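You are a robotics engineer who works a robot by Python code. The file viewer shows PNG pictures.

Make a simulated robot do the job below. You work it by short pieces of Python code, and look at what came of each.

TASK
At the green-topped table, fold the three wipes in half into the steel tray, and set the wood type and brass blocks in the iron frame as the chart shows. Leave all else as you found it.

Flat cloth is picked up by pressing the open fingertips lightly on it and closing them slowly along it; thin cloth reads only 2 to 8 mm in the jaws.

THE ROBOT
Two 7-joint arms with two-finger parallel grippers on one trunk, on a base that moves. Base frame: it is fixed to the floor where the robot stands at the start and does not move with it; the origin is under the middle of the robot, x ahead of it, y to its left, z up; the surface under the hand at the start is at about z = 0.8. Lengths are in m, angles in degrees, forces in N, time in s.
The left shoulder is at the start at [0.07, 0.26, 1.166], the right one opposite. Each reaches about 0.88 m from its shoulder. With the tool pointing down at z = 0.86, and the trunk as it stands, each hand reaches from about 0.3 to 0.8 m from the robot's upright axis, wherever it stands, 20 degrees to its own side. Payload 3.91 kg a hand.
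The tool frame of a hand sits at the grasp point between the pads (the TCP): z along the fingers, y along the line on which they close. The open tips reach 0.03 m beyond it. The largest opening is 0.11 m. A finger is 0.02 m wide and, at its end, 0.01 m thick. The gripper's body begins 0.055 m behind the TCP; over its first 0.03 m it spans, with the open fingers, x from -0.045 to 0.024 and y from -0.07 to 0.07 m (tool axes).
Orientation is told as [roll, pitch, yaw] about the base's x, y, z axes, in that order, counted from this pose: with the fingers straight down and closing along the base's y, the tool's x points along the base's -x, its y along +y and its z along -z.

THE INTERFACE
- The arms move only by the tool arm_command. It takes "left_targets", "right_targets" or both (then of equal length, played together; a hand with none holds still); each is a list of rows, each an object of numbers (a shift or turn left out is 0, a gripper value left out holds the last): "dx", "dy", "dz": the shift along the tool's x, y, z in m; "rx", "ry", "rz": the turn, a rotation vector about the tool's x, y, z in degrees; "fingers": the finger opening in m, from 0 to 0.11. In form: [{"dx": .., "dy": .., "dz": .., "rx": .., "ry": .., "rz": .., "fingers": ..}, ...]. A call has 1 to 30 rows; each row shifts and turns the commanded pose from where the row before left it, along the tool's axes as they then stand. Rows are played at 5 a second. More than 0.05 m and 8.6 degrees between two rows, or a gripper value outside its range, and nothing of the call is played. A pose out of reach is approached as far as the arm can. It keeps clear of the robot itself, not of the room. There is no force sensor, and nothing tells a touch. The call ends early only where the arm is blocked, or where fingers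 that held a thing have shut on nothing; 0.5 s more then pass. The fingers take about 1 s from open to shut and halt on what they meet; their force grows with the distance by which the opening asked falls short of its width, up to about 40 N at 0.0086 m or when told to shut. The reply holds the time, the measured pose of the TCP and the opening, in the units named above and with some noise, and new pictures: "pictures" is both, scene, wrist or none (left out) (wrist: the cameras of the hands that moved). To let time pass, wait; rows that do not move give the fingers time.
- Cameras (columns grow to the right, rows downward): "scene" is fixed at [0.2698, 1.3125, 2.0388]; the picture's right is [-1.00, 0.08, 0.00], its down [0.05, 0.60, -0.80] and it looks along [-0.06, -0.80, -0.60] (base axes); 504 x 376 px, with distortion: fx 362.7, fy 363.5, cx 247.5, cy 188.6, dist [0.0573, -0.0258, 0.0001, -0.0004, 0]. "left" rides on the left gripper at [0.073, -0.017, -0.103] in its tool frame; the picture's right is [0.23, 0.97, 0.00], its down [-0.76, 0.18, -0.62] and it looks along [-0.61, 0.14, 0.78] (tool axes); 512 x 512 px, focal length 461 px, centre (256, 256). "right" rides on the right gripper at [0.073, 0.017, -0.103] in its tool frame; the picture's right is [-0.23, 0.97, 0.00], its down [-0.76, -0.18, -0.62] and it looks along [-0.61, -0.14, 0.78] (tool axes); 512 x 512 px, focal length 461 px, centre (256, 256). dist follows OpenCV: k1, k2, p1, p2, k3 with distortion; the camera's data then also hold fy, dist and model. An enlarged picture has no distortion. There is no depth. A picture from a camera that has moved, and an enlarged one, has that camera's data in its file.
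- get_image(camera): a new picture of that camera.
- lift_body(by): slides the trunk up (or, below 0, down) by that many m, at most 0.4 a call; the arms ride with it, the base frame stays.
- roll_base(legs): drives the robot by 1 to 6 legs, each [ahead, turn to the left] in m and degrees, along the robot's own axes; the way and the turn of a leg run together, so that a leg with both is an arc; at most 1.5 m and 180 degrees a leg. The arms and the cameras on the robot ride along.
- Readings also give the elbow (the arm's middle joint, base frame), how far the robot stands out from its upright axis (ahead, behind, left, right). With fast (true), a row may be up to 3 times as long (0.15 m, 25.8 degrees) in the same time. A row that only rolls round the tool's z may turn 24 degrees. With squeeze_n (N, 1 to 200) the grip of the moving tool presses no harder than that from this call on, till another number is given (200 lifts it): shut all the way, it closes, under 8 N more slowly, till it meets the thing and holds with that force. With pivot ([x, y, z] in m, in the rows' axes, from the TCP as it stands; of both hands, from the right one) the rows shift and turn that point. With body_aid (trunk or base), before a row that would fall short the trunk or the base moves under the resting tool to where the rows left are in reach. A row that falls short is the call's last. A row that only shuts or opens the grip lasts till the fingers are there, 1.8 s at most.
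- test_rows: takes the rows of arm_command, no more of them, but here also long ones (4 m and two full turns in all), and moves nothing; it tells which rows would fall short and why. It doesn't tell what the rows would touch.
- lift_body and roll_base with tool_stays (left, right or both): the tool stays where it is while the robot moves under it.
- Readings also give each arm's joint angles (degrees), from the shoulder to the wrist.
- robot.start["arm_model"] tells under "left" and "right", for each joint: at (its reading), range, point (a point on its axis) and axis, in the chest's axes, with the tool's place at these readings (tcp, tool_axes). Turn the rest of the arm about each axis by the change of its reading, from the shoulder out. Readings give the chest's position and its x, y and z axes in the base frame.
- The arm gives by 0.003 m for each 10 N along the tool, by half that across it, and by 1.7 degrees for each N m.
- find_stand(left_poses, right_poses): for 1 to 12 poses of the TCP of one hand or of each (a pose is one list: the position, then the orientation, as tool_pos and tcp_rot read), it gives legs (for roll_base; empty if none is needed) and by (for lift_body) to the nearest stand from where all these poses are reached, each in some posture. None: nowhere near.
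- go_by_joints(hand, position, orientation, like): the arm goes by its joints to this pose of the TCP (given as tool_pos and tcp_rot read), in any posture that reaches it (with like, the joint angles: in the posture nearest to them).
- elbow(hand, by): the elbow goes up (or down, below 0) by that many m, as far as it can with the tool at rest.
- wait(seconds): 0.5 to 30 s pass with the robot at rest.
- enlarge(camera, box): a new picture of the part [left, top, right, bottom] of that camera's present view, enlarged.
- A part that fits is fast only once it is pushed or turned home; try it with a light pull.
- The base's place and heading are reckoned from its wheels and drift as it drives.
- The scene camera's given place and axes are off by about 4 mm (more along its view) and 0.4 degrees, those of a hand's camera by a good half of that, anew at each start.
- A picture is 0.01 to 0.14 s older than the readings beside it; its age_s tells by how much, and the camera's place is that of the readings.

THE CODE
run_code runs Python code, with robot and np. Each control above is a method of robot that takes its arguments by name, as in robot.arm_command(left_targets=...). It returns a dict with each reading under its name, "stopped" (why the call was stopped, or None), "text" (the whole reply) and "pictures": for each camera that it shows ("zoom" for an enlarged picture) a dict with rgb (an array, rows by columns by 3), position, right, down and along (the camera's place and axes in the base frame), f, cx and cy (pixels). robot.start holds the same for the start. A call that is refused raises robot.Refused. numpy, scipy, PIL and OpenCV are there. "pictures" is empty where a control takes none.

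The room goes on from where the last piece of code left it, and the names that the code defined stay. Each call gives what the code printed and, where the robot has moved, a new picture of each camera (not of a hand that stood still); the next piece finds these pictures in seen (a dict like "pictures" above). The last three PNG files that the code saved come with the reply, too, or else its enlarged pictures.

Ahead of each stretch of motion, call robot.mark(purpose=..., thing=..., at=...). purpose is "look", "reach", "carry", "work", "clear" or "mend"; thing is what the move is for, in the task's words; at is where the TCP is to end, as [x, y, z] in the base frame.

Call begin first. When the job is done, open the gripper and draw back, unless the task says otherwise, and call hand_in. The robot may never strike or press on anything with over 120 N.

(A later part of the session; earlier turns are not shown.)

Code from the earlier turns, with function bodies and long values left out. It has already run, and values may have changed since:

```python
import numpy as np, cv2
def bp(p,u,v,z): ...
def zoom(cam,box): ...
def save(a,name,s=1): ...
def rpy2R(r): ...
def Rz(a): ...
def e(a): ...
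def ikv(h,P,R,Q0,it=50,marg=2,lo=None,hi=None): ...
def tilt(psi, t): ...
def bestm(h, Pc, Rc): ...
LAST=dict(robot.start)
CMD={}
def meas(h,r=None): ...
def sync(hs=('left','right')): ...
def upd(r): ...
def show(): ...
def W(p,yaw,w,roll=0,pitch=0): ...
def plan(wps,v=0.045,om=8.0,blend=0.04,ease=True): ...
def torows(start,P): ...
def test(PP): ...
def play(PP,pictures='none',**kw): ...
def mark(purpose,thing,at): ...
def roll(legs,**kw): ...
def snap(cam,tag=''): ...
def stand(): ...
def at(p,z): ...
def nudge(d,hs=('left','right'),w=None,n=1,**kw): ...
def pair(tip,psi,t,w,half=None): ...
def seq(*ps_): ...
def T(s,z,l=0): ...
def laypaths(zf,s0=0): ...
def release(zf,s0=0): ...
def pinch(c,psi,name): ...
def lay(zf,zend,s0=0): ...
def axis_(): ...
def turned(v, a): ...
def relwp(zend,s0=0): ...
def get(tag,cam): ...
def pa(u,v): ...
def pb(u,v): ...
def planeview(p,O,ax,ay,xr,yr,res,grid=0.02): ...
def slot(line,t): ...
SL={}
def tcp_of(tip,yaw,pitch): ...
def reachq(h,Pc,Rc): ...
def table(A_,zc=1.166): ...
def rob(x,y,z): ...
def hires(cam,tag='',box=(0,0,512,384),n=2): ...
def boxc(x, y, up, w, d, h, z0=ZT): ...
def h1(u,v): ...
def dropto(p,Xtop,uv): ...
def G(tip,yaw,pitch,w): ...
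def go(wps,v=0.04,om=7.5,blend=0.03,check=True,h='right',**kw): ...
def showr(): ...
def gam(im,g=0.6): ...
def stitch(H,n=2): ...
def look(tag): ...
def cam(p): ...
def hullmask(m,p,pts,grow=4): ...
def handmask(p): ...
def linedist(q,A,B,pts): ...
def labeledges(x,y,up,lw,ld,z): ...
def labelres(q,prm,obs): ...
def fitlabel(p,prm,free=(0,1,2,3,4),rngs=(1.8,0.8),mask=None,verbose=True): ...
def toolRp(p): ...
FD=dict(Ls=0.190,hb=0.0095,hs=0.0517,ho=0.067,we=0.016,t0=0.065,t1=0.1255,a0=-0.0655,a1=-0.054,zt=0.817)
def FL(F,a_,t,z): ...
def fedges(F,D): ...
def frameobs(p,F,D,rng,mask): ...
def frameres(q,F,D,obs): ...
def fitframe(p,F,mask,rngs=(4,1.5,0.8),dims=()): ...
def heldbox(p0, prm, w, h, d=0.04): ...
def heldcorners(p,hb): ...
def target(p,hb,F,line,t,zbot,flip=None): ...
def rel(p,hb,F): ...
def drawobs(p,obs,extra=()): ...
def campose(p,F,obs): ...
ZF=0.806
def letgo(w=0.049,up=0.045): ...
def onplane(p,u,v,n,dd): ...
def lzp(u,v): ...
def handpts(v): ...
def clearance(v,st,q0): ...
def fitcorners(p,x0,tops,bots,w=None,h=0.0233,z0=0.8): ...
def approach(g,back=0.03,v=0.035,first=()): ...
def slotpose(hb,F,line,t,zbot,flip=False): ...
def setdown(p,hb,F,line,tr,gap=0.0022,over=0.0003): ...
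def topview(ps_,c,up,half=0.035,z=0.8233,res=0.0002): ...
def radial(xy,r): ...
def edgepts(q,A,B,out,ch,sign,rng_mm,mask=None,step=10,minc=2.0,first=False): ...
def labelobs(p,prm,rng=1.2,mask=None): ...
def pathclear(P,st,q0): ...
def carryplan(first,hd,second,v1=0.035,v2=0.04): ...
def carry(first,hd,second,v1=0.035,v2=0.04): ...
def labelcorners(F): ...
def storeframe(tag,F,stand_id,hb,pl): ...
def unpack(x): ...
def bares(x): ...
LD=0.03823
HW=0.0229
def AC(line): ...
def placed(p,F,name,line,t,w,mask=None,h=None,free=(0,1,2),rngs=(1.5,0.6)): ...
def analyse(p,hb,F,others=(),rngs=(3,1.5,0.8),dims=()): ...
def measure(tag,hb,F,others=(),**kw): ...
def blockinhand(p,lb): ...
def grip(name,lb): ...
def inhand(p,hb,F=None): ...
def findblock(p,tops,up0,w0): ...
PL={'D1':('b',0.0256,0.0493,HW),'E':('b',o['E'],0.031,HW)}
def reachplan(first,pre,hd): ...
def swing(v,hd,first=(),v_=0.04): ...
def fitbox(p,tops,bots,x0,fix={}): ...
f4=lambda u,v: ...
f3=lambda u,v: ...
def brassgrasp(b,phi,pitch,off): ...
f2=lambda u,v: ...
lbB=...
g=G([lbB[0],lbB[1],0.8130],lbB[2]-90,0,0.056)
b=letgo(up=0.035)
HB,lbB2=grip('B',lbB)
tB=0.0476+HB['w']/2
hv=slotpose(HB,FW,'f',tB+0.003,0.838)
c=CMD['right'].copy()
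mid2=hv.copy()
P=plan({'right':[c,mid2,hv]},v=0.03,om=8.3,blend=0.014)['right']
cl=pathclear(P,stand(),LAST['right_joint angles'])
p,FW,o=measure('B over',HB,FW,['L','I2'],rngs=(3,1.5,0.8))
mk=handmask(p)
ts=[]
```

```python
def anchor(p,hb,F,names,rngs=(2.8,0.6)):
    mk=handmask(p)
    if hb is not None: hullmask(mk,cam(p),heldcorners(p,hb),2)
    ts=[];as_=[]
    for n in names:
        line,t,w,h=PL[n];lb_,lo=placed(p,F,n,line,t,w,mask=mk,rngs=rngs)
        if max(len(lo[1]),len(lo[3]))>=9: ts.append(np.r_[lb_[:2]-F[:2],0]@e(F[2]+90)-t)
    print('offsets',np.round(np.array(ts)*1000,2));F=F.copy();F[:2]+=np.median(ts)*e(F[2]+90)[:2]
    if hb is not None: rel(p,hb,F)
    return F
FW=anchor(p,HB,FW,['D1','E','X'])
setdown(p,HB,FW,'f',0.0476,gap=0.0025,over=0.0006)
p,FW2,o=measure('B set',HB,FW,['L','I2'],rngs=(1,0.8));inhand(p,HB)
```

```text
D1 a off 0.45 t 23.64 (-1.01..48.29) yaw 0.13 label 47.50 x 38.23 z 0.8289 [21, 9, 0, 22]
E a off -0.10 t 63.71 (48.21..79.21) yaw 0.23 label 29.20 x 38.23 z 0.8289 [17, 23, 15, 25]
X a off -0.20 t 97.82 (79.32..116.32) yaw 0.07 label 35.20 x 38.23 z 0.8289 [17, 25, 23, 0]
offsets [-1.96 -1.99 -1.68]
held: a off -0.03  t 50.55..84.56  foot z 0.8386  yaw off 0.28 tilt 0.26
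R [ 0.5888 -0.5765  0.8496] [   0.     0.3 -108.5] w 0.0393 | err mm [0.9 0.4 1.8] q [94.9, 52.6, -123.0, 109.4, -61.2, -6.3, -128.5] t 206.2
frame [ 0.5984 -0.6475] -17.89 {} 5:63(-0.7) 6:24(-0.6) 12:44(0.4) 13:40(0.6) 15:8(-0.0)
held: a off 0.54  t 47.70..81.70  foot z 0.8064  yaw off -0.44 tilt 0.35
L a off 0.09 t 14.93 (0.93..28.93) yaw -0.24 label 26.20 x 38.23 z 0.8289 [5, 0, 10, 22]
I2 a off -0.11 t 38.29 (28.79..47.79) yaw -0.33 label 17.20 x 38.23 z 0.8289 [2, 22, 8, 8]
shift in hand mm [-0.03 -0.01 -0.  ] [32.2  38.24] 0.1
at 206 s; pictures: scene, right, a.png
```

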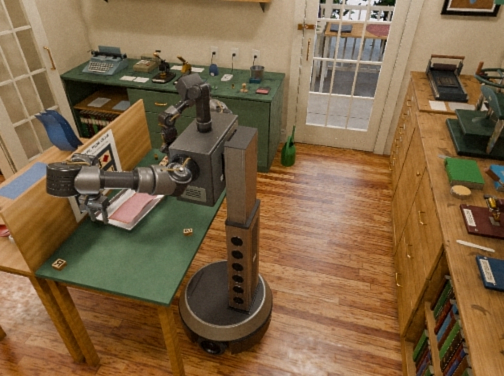

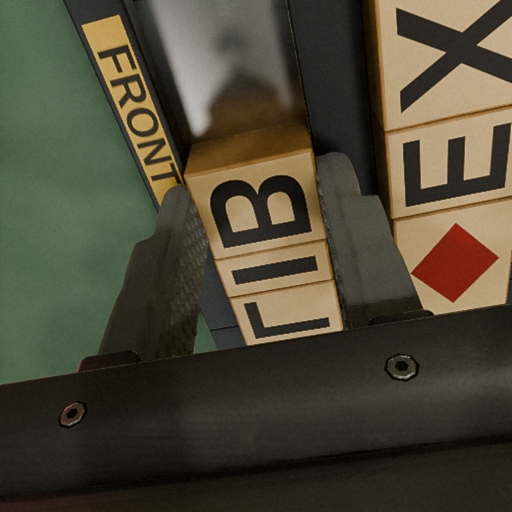

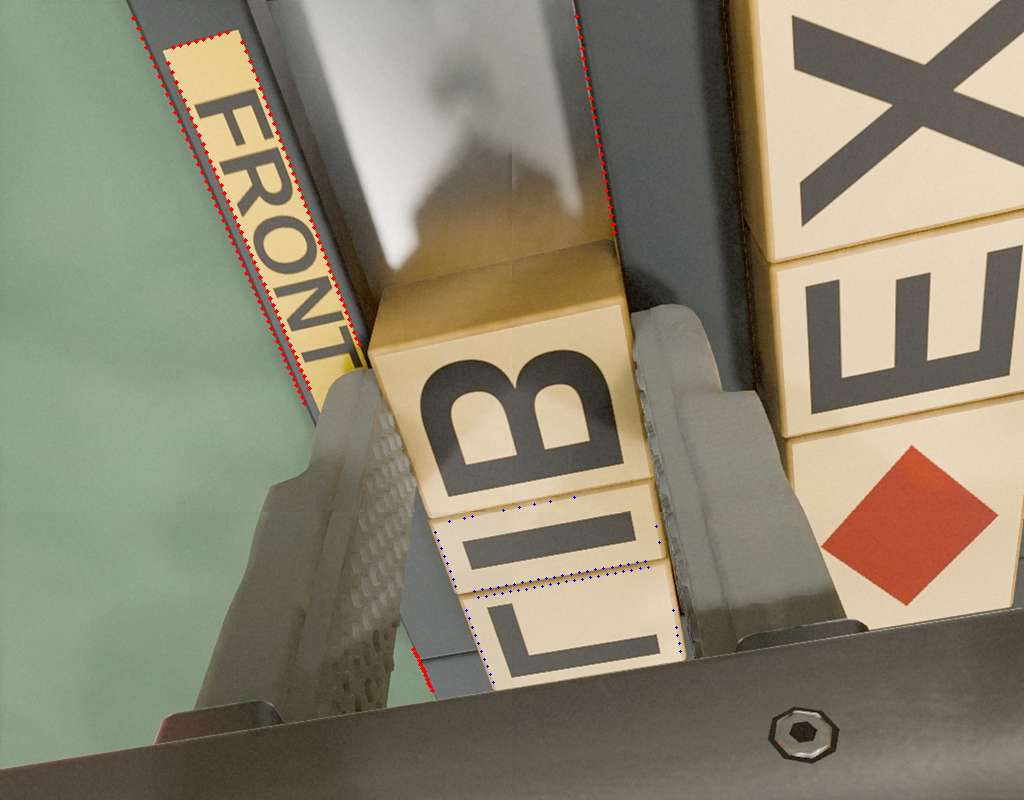

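```python
PL['B']=('f',0.0647,0.034,HW);FW=FW2
bR=np.array([1.012,0.179,-117.5])
gR=G([bR[0],bR[1],0.8148],152.5,18,0.056)
for hd in(36,40,44): print(hd,clearance(gR,(*stand()[:2],hd,stand()[3]),[95,5,-115,70,-60,0,20]))
b=CMD['right'].copy();b[2]+=0.046;b[6]=0.049
pre=G([*radial(bR,0.53),0.885],190,10,0.056)
hvR=gR.copy();hvR[:3]-=0.045*rpy2R(gR[3:6])[:,2]
turn=40-stand()[2]
carryplan([b,turned(pre,-turn)],40,[hvR])
```

```text
36 (array([0.031, 0.091, 0.138, 0.199]), array([  82.,   -8., -136.,   20.,  -67.,   20.,   12.]), np.float64(0.0002))
40 (array([0.031, 0.091, 0.124, 0.148]), array([  86.,    4., -127.,   40.,  -67.,    8.,   19.]), np.float64(0.0))
44 (array([0.031, 0.091, 0.118, 0.118]), array([  88.,   13., -125.,   50.,  -68.,    3.,   24.]), np.float64(0.0))
rows 18 7 clear [0.109 0.152 0.149 9.   ] [0.064 0.116 0.115 9.   ] [0.045 0.105 0.13  0.116] q [  96.   24. -111.  113.  -76.  -10.   29.] [  90.    7. -118.   45.  -75.    2.   19.] err 0.0001 0.0002
at 206 s; pictures: none, as the robot has not moved
```

```python
mark('clear','B block',b);b=letgo()
mark('reach','R block',gR)
swing(pre,41,first=[b])
p=look('R far')
lb,lo=fitlabel(p,[bR[0],bR[1],bR[2],0.0372,LD,0.8229],rngs=(3,1.2,0.6),mask=handmask(p))
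save(drawobs(p,[],lo),'a.png')
```

```text
STOPPED: stopped in leg 1: the robot was blocked (the scanner: something stands in the base's way); the commanded pose is now the measured one
R [0.8211 0.0606 0.9153] [-1.000e-01  1.010e+01 -1.757e+02] w 0.0552 | err mm [0. 0. 0.] q [100.0, 23.8, -116.1, 115.1, -71.3, -9.5, 30.4] t 217.8
base [ 0.3097 -0.0564 35.2253  1.2248]
label [1.012 0.179] -117.5 [ 37.2   38.23 822.9 ] n [0, 0, 0, 0] med px 0.00
at 218 s; pictures: scene, right, left, a.png
```

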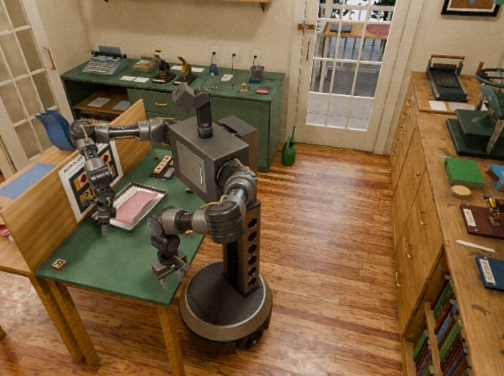

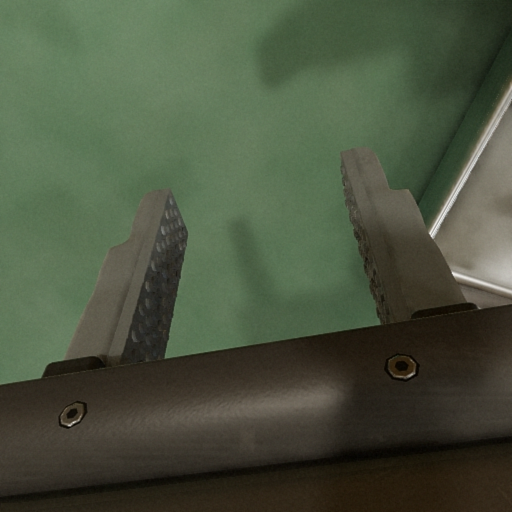

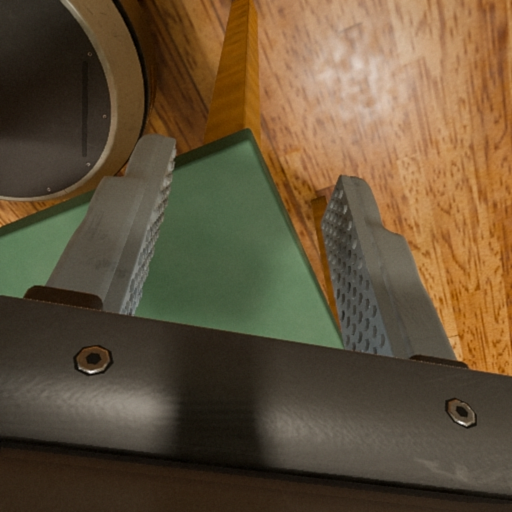

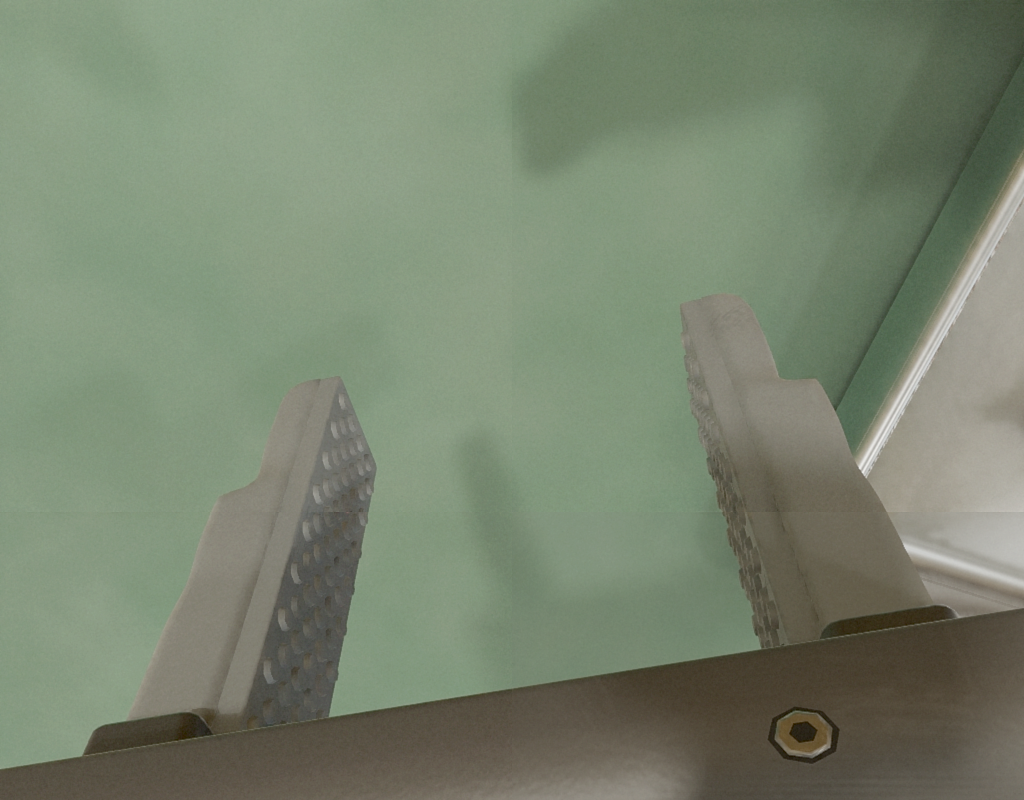

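```python
z=zoom('scene',[150,170,300,350]);save(z['rgb'],'b.png',2)
for pt_ in(18,22,26,30):
    g=G([bR[0],bR[1],0.8152],152.5,pt_,0.056);hv=g.copy();hv[:3]-=0.045*rpy2R(g[3:6])[:,2]
    P=plan({'right':[hv,g]},v=0.04,om=8.3,blend=0)['right']
    print(pt_,clearance(g,stand(),[95,5,-115,70,-60,0,20]),robot.test_rows(right_targets=torows(CMD['right'],P))['text'][:300])
```

```text
18 (array([0.031, 0.091, 0.144, 0.211]), array([  81.,  -10., -143.,   17.,  -65.,   26.,   14.]), np.float64(0.0001)) every row is in reach
22 (array([0.042, 0.105, 0.156, 0.218]), array([  81.,  -11., -141.,   17.,  -67.,   20.,   14.]), np.float64(0.0002)) every row is in reach
26 (array([0.053, 0.119, 0.17 , 0.226]), array([  80.,  -13., -141.,   17.,  -68.,   16.,   14.]), np.float64(0.0002)) every row is in reach
30 (array([0.064, 0.133, 0.185, 0.238]), array([  79.,  -14., -143.,   16.,  -69.,   14.,   16.]), np.float64(0.0002)) every row is in reach
at 218 s; pictures: scene, b.png
```

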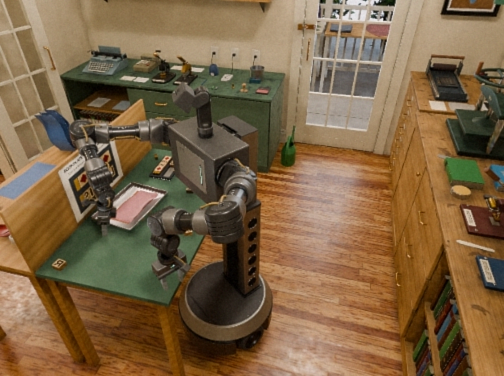

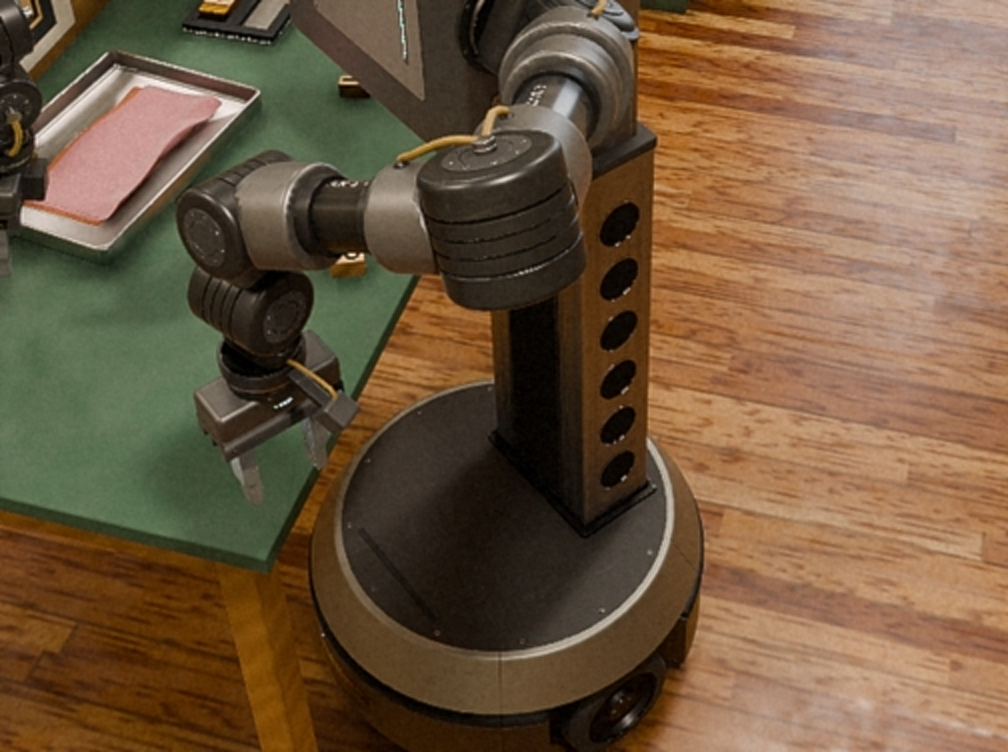

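```python
gR=G([bR[0],bR[1],0.8156],152.5,22,0.056);hv=gR.copy();hv[:3]-=0.045*rpy2R(gR[3:6])[:,2]
mark('reach','R block',gR)
go([hv],v=0.035,om=8.3);showr()
p=look('R pre')
lb,lo=fitlabel(p,[bR[0],bR[1],bR[2],0.0372,LD,0.8229],rngs=(3,1.2,0.6),mask=None)
save(drawobs(p,[],lo),'a.png')
```

```text
R [0.9869 0.1918 0.8853] [  0.2  21.8 152.6] w 0.0552 | err mm [-0.2 -0.2  0.2] q [87.9, -6.9, -127.3, 30.9, -73.5, 9.0, 15.2] t 219.9
label [1.0098 0.1773] -115.65 [ 32.82  38.12 822.9 ] n [0, 6, 1, 18] med px 0.03
at 220 s; pictures: scene, right, a.png
```

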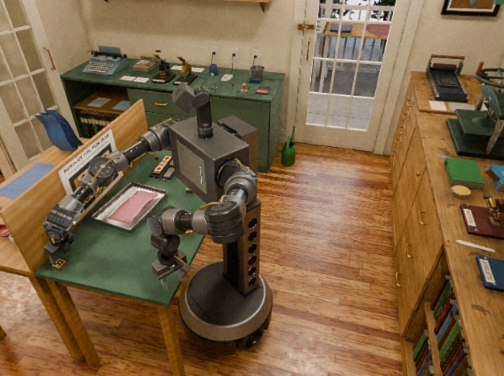

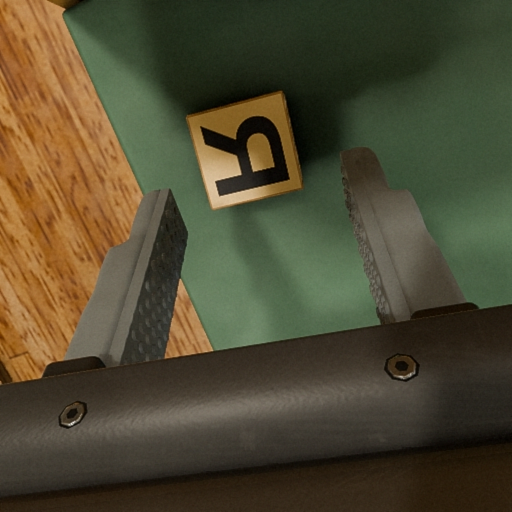

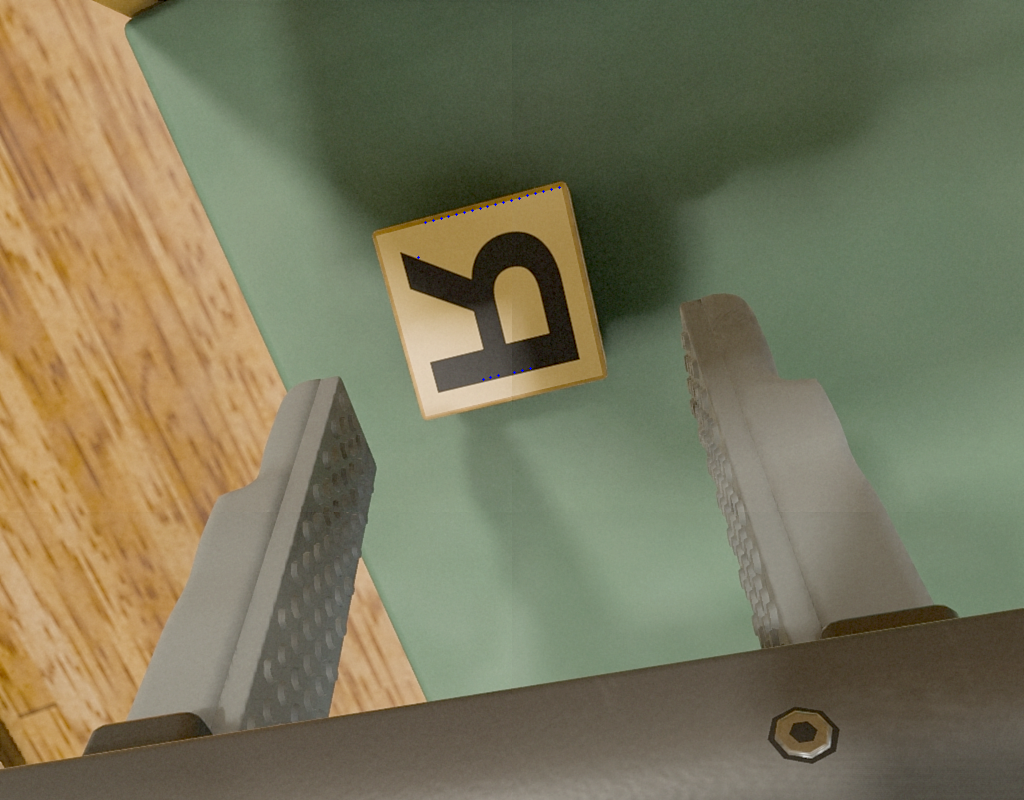

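```python
lb=findblock(p,[(372,233),(567,180),(608,377),(424,420)],-117,0.039)
gR=G([lb[0],lb[1],0.8156],lb[2]+270,22,0.056);print(clearance(gR,stand(),LAST['right_joint angles']))
mid=gR.copy();mid[:3]-=0.022*rpy2R(gR[3:6])[:,2]
go([mid,gR],v=[0.015,0.012],blend=0.008);showr()
HB,lbR=grip('R',lb)
```

```text
corners [ 1.010600e+00  1.846000e-01 -1.156851e+02  3.910000e-02] [-0.4 -0.5 -0.3  0.7  1.4 -0.2 -0.7  0.1]
label [1.0107 0.1849] -115.63 [ 37.61  38.1  822.9 ] n [21, 20, 20, 21] med px 0.05
(array([0.045, 0.109, 0.161, 0.222]), array([  81.,  -12., -141.,   16.,  -66.,   21.,   12.]), np.float64(0.0002))
R [1.0001 0.1902 0.8438] [  0.2  21.8 154.4] w 0.0552 | err mm [-0.5  0.4  0.4] q [81.4, -11.7, -143.2, 18.9, -65.4, 22.4, 14.5] t 221.5
R [1.0009 0.19   0.8433] [  0.2  21.9 154.3] w 0.0393 | err mm [ 0.3  0.2 -0.1] q [81.2, -11.9, -144.5, 18.5, -64.9, 23.5, 15.0] t 224.4
label [1.0107 0.1845] -115.4 [ 37.72  38.23 822.4 ] n [25, 24, 18, 26] med px 0.06
in hand [2.600e+00 2.000e-02 2.338e+01] w 39.52
at 224 s; pictures: scene, right, a.png
```

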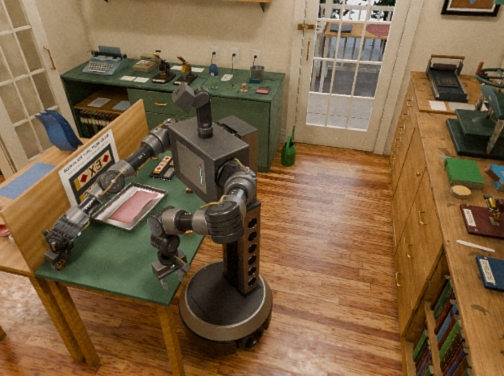

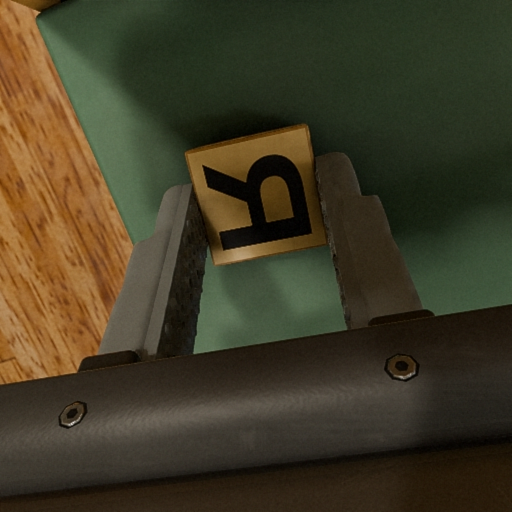

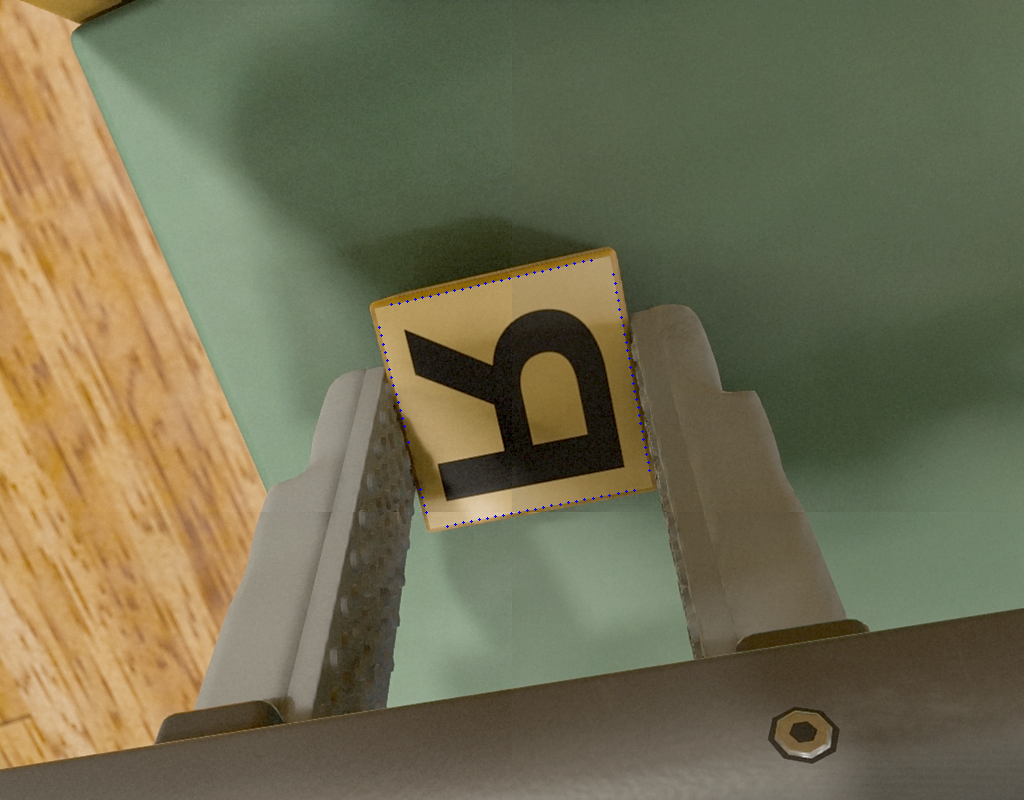

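```python
def legsim(st,legs,n=6):
    x,y,hd,zc=st;out=[]
    for d,a_ in legs:
        for i in range(n):
            x+=d/n*np.cos(np.radians(hd+a_/n/2));y+=d/n*np.sin(np.radians(hd+a_/n/2));hd+=a_/n;out.append((x,y,hd,zc))
    return out
def ride(v,s0,s1):
    v=np.array(v,float);a_=s1[2]-s0[2];v[:3]=np.r_[s1[:2],0]+Rz(a_)@(v[:3]-np.r_[s0[:2],0]);v[5]+=a_;return v
legs=[[-0.08,-6],[-0.08,-45]]
st=stand();SS=legsim(st,legs);print(np.round(SS[-1],3))
tR=0.0817+HB['w']/2
hv=slotpose(HB,FW,'f',tR+0.004,0.842);print(hv)
c=CMD['right'].copy();c[:3]+=[-0.012,0,0.035];c[5]+=3
c2=c.copy();c2[:2]=axis_()[:2]+0.60*e(14)[:2];c2[2]=0.905;c2[5]=205
mid2=hv.copy();mid2[2]+=0.014;mid2[:2]+=0.02*e(FW[2]+90)[:2];mid2[5]-=8
P1=plan({'right':[c,c2]},v=[0.02,0.035],om=8.3,blend=0.025)['right'];c1,q,e1=pathclear(P1,st,LAST['right_joint angles']);print(len(P1),c1,q,e1)
print(np.min([clearance(ride(c2,st,s_),s_,q)[0] for s_ in SS],0),ride(c2,st,SS[-1]))
keep=CMD['right'].copy();CMD['right']=ride(c2,st,SS[-1]);P2=plan({'right':[mid2,hv]},v=[0.04,0.02],om=8.3)['right'];CMD['right']=keep
print(len(P2),pathclear(P2,SS[-1],q))
hs=np.arange(-40,46,5)
BK=dict(I1=((0.477,-0.313),267,0,251.5),S=((0.469,0.021),274,0,251.5),br2=((0.71,-0.685),193.5,22,251.5),br2b=((0.71,-0.685),13.5,-8,71.5));SL['br2b']=SL['br2']
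table(SS[-1][:2],1.225)
```

```text
[  0.164  -0.108 -15.767   1.224]
[ 5.97827373e-01 -5.48144167e-01  8.85613834e-01  1.33869449e-01
  2.19349533e+01  2.51791295e+02  0.00000000e+00]
9 [0.048 0.112 0.15  0.131] [  99.   26. -119.  107.  -63.  -22.   -1.] 0.0002
[0.087 0.156 0.155 9.   ] [  0.64366347  -0.4691866    0.905        0.          22.
 154.           0.        ]
13 (array([0.156, 0.17 , 0.189, 9.   ]), array([ 101.,   45., -131.,   95.,  -39.,   18., -125.]), np.float64(0.0))
axis (np.float64(0.16448216286908895), np.float64(-0.10809759089474644)) 1.225
          -40 -35 -30 -25 -20 -15 -10  -5   0   5  10  15  20  25  30  35  40  45
I1 pick    12  12  12  12  12   6   6   2   .   .   .   .   .   .   .   .   .   .  J7 -94 @-30
I1 put     12  12  12  12  12  12  12  12  12  12  12   6   .   .   .   .   .   .  J7 -112 @-15
S pick      .   .   .   .   .   .   .   .   .   2   6   6  12  12  12   6   6   2  J7 -38 @25
S put      12  12  12  12  12  12  12  12  12  12  12   6   .   .   .   .   .   .  J7 -109 @-15
br2 pick    .   2  12  12  12  12  12  12  12  12   .   .   .   .   .   .   .   .  J7 -88 @-10
br2 put    12  12  12  12  12  12  12  12  12  12  12   .   .   .   .   .   .   .  J7 -120 @-15
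br2b pick   .   .   .   .  12  12  12  12  12  12  12  12   .   .   .   .   .   .  J7 91 @0
br2b put   12  12  12  12  12  12  12  12  12  12  12  12   .   .   .   .   .   .  J7 65 @-10
at 224 s; pictures: none, as the robot has not moved
```

```python
c2[5]=232
mark('carry','R block',slotpose(HB,FW,'f',tR,ZF))
go([c,c2],v=[0.02,0.035],om=8.3,blend=0.025);y=CMD['right'][5]-51
roll(legs);CMD['right'][5]+=360*round((y-CMD['right'][5])/360);showr();print(np.round(stand(),4))
if not LAST['stopped']:
    go([mid2,hv],v=[0.04,0.02],om=8.3);showr()
    p,F2,o=measure('R over',HB,FW,['B'],rngs=(6,2,0.8));inhand(p,HB)
```

```text
R [ 0.6408 -0.4713  0.9048] [   0.2   21.9 -179.3] w 0.0393 | err mm [0. 0. 0.] q [96.0, 34.2, -115.6, 108.5, -54.7, -20.2, -36.4] t 231.1
[  0.1633  -0.109  -16.0099   1.2256]
R [ 0.5978 -0.5485  0.8854] [   0.4   22.1 -108.3] w 0.0393 | err mm [-0.  -0.4 -0.2] q [97.7, 45.8, -124.4, 94.4, -43.0, 16.7, -126.7] t 233.5
frame [ 0.5995 -0.6476] -17.7 {} 0:2(1.0) 5:44(-0.1) 12:7(1.3) 14:3(-0.2) 15:5(0.1)
held: a off 0.06  t 84.79..124.30  foot z 0.8416  yaw off -0.37 tilt 0.42
B a off 0.35 t 64.97 (47.97..81.97) yaw -0.18 label 32.20 x 38.23 z 0.8289 [0, 19, 12, 0]
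shift in hand mm [0.03 0.03 0.01] [37.61 38.18] -0.06
at 234 s; pictures: scene, right, left, a.png
```

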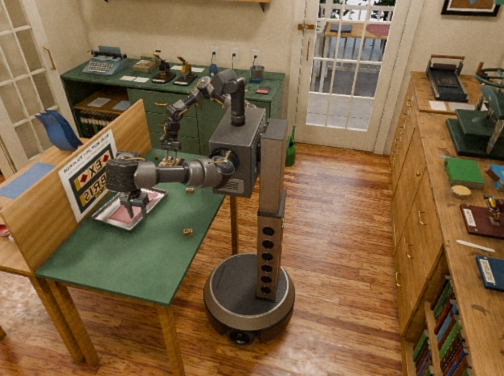

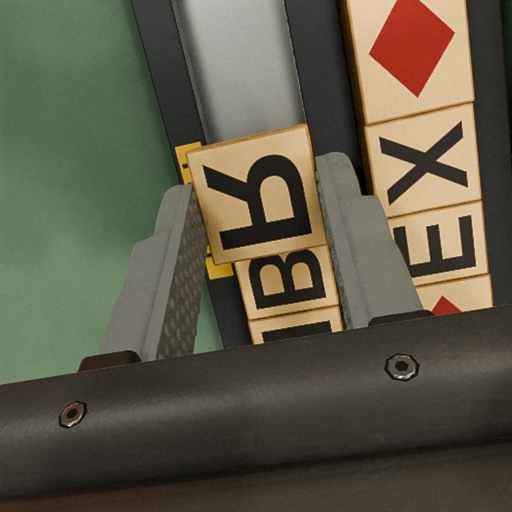

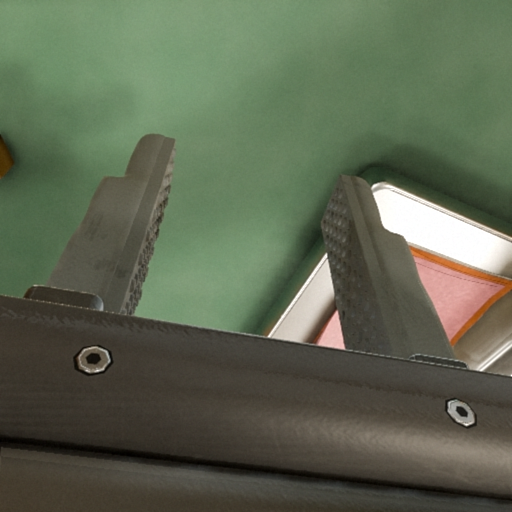

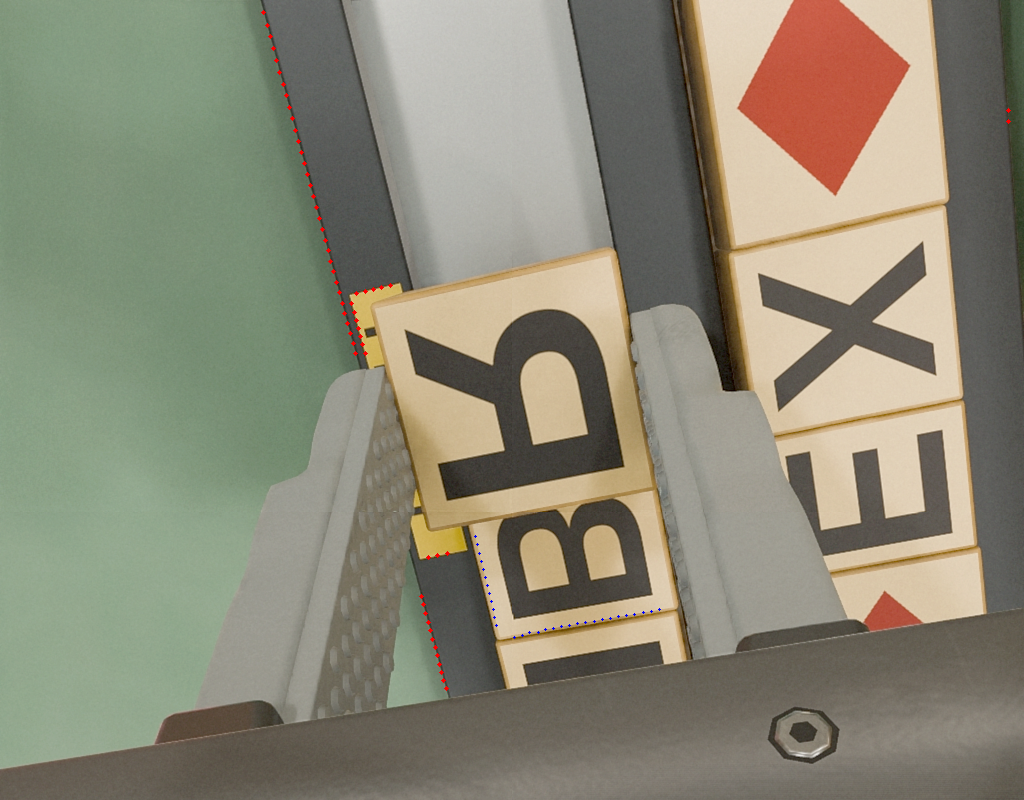

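```python
FW=anchor(p,HB,F2,['X','D2','E'],rngs=(1.5,0.6))
sh=(FW[:2]-F2[:2])@e(FW[2]+90)[:2];print('shift',sh)
assert abs(sh)<0.001
FW=F2
setdown(p,HB,FW,'f',o['B']+0.017,gap=0.0024,over=0.0006)
p,F2,o=measure('R set',HB,FW,['B'],rngs=(1.5,0.8));inhand(p,HB)
```

```text
X a off -0.11 t 99.48 (80.98..117.98) yaw -0.18 label 35.20 x 38.23 z 0.8289 [20, 18, 9, 23]
D2 a off 0.76 t 142.72 (118.07..167.37) yaw -0.17 label 47.50 x 38.23 z 0.8289 [22, 23, 28, 0]
E a off -0.15 t 65.43 (49.93..80.93) yaw -0.12 label 29.20 x 38.23 z 0.8289 [15, 10, 0, 18]
offsets [-0.02 -0.08 -0.27]
held: a off 0.06  t 84.86..124.38  foot z 0.8416  yaw off -0.37 tilt 0.42
shift -7.789526592791196e-05
R [ 0.5969 -0.5513  0.85  ] [   0.2   22.  -107.9] w 0.0393 | err mm [0.1 0.1 0.6] q [91.8, 45.1, -122.3, 90.6, -42.2, 15.5, -130.3] t 236.0
frame [ 0.5997 -0.6476] -17.57 {} 5:36(-0.1) 12:10(1.0) 13:2(1.2) 14:1(-0.2) 15:6(0.0)
held: a off -0.23  t 81.82..121.34  foot z 0.8061  yaw off -0.04 tilt 0.26
B a off 0.23 t 64.72 (47.72..81.72) yaw -0.15 label 32.20 x 38.23 z 0.8289 [0, 0, 17, 24]
shift in hand mm [0.03 0.02 0.01] [37.62 38.19] -0.06
at 236 s; pictures: scene, right, a.png
```

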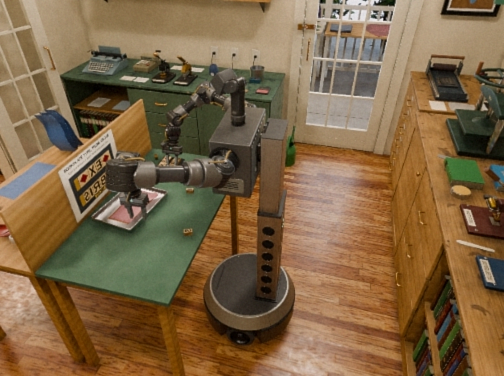

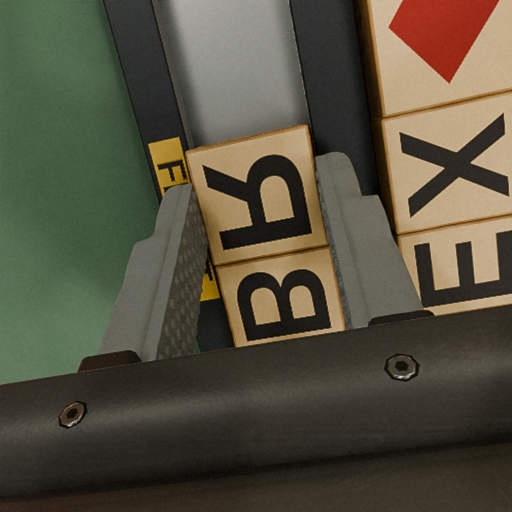

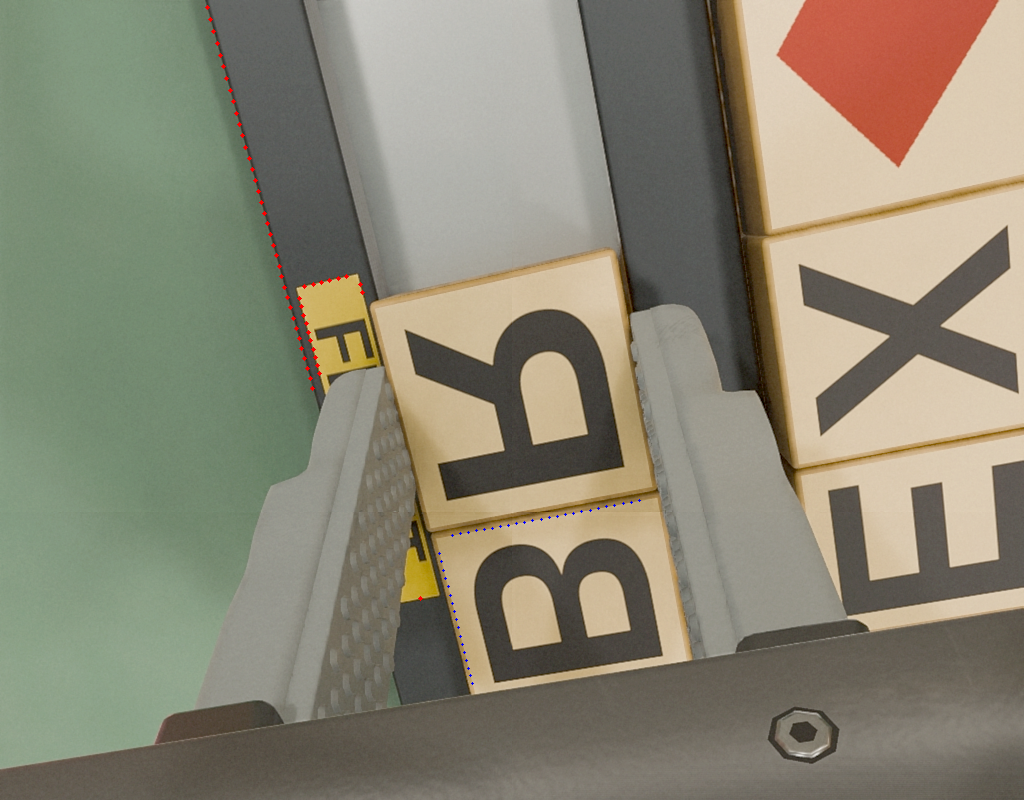

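```python
PL['R']=('f',0.1016,0.0395,HW)
b=CMD['right'].copy();b[2]+=0.036;b[6]=0.049
hv=G([0.479,-0.312,0.848],266,0,0.056)
P=plan({'right':[b,hv]},v=0.04,om=8.3)['right'];print(robot.test_rows(right_targets=torows(CMD['right'],P))['text'])
mark('clear','R block',b);b=letgo(up=0.035)
mark('reach','second I block',[0.479,-0.312,0.843])
go([b,hv],v=[0.02,0.04],om=8.3,blend=0.02);showr()
p=look('I1 pre');save(p['rgb'][:800],'a.png')
```

```text
every row is in reach
R [ 0.479  -0.3124  0.8779] [  0.2   0.3 -94.1] w 0.0552 | err mm [ 0.  -0.4 -0.1] q [96.4, 9.6, -119.4, 127.4, -63.0, -11.7, -78.6] t 239.1
at 239 s; pictures: scene, right, a.png
```

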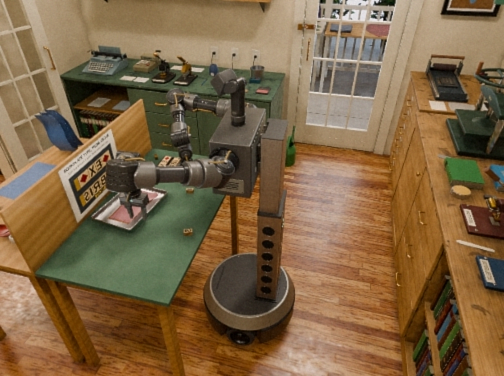

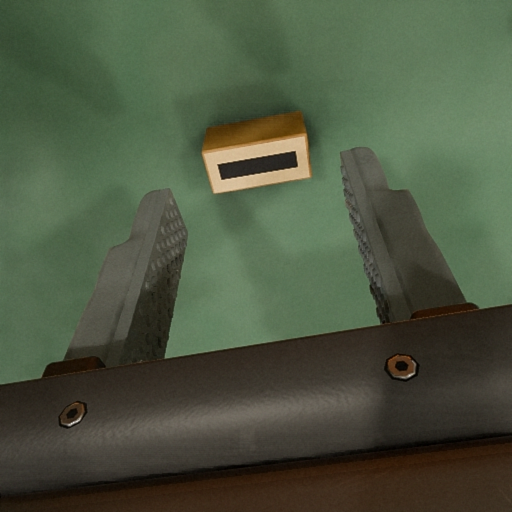

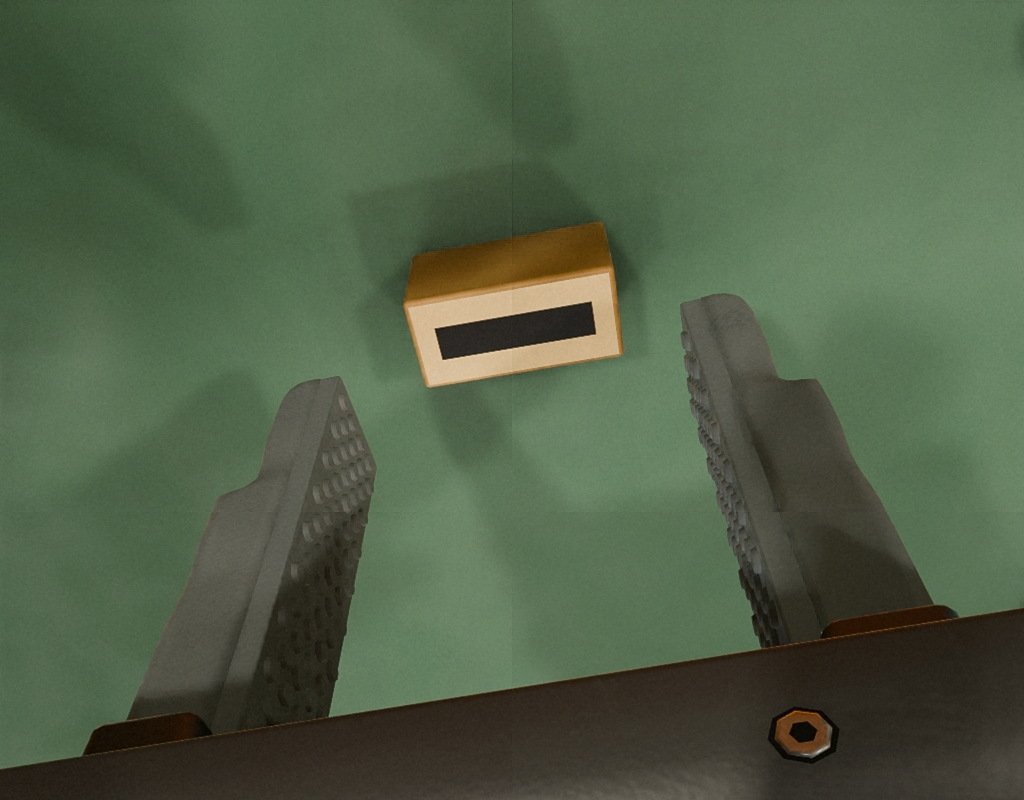

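```python
lb=findblock(p,[(404,303),(612,266),(624,355),(427,388)],-5,0.019)
g=G(np.r_[lb[:2],0.8130]+0.003*e(lb[2]+90),lb[2]+270,0,0.056)
mid=g.copy();mid[2]+=0.018
go([mid,g],v=[0.015,0.012],blend=0.008);showr()
HB,lbI1=grip('I1',lb)
assert 0.038<meas('right')[6]<0.041 and abs(HB['c'][1])<0.0005
tI=0.1214+HB['w']/2
hv=slotpose(HB,FW,'f',tI+0.003,0.838);print(hv)
c=CMD['right'].copy();c[2]+=0.044
mid2=hv.copy();mid2[2]+=0.008;mid2[:2]+=0.014*e(FW[2]+140)[:2]
mark('carry','second I block',slotpose(HB,FW,'f',tI,ZF))
go([c,mid2,hv],v=[0.02,0.04,0.015],blend=0.018);showr()
p,F2,o=measure('I1 over',HB,FW,['R'],rngs=(2,1.2,0.8));inhand(p,HB)
F3=anchor(p,HB,F2,['X','D2','E'],rngs=(2.5,0.6))
```

```text
corners [ 0.4789 -0.3138 -6.5116  0.0186] [-1.8  0.5  1.7 -0.2  0.9 -0.1 -0.9  0.2]
label [ 0.4787 -0.314 ] -6.55 [ 17.08  38.2  822.9 ] n [9, 21, 8, 22] med px 0.07
R [ 0.479  -0.3108  0.8427] [  0.1  -0.1 -96.6] w 0.0552 | err mm [-0.1  0.2 -0.3] q [91.6, 8.8, -121.6, 123.5, -62.4, -15.3, -79.0] t 240.3
R [ 0.4789 -0.3103  0.8425] [  0.   -0.1 -96.6] w 0.0393 | err mm [-0.2  0.7 -0.5] q [91.5, 8.8, -121.5, 123.4, -62.4, -15.2, -79.0] t 242.2
label [ 0.4788 -0.3139] -6.3 [ 17.04  38.23 823.17] n [9, 24, 9, 26] med px 0.05
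in hand [-2.75  0.04 19.11] w 18.84
[ 6.11454706e-01 -5.08085767e-01  8.80015537e-01  2.76944488e-02
  1.91261580e-02  2.51976230e+02  0.00000000e+00]
R [ 0.6116 -0.5083  0.8798] [ 1.00e-01 -1.00e-01 -1.08e+02] w 0.0393 | err mm [ 0.1 -0.2 -0.2] q [99.5, 28.5, -125.7, 95.0, -58.4, 5.6, -112.5] t 245.2
frame [ 0.5996 -0.6471] -17.71 {} 0:17(-1.6) 5:45(0.0) 9:4(0.1) 12:6(1.1) 14:3(2.2)
held: a off 0.71  t 123.10..141.94  foot z 0.8375  yaw off 0.07 tilt 0.11
R a off 0.02 t 100.95 (81.20..120.70) yaw 0.01 label 37.70 x 38.23 z 0.8289 [7, 18, 7, 0]
shift in hand mm [0.02 0.   0.  ] [17.01 38.22] -0.09
X a off -0.25 t 98.88 (80.38..117.38) yaw -0.12 label 35.20 x 38.23 z 0.8289 [16, 11, 0, 22]
D2 a off 0.67 t 141.86 (117.21..166.51) yaw -0.11 label 47.50 x 38.23 z 0.8289 [29, 23, 26, 28]
E a off -0.29 t 65.05 (49.55..80.55) yaw -0.13 label 29.20 x 38.23 z 0.8289 [10, 4, 0, 11]
offsets [-0.62 -0.94 -0.65]
held: a off 0.71  t 123.76..142.59  foot z 0.8375  yaw off 0.07 tilt 0.11
at 245 s; pictures: scene, right, a.png
```

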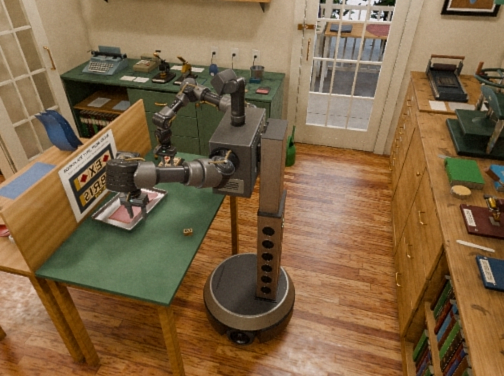

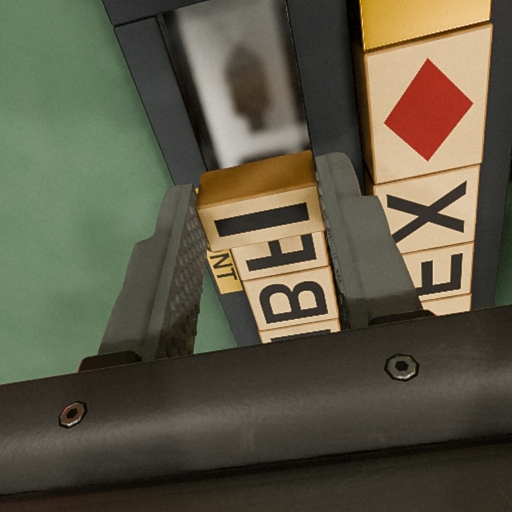

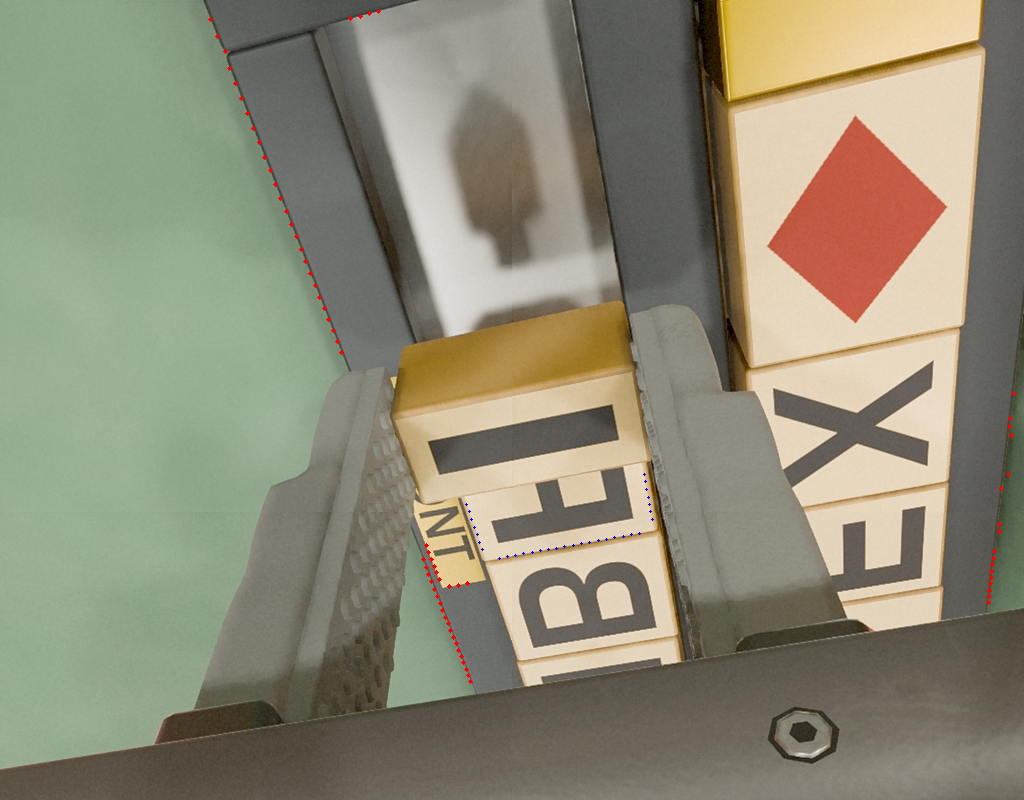

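```python
FW=F3
setdown(p,HB,FW,'f',0.12135,gap=0.0024,over=0.0006)
p,F2,o=measure('I1 set',HB,FW,['R'],rngs=(1,0.8));inhand(p,HB)
F3=anchor(p,HB,F2,['X','D2'],rngs=(1.5,0.6))
```

```text
R [ 0.6102 -0.5106  0.8486] [ 0.00e+00 -1.00e-01 -1.08e+02] w 0.0393 | err mm [0.3 0.1 0.7] q [95.9, 28.0, -126.4, 92.5, -56.2, 3.8, -114.1] t 247.1
frame [ 0.5998 -0.6472] -17.65 {} 5:35(-0.1) 9:12(0.0) 12:6(0.6) 14:4(1.9)
held: a off -0.19  t 120.53..139.37  foot z 0.8063  yaw off -0.00 tilt 0.06
R a off -0.09 t 101.02 (81.27..120.77) yaw -0.03 label 37.70 x 38.23 z 0.8289 [0, 21, 17, 0]
shift in hand mm [-0.07  0.   -0.  ] [17.21 38.22] 0.16
X a off 0.00 t 98.83 (80.33..117.33) yaw 0.06 label 35.20 x 38.23 z 0.8289 [0, 13, 0, 25]
D2 a off 0.59 t 141.78 (117.13..166.43) yaw -0.18 label 47.50 x 38.23 z 0.8289 [0, 26, 29, 28]
offsets [-0.67 -1.02]
held: a off -0.19  t 121.38..140.22  foot z 0.8063  yaw off -0.00 tilt 0.06
at 247 s; pictures: scene, right, a.png
```

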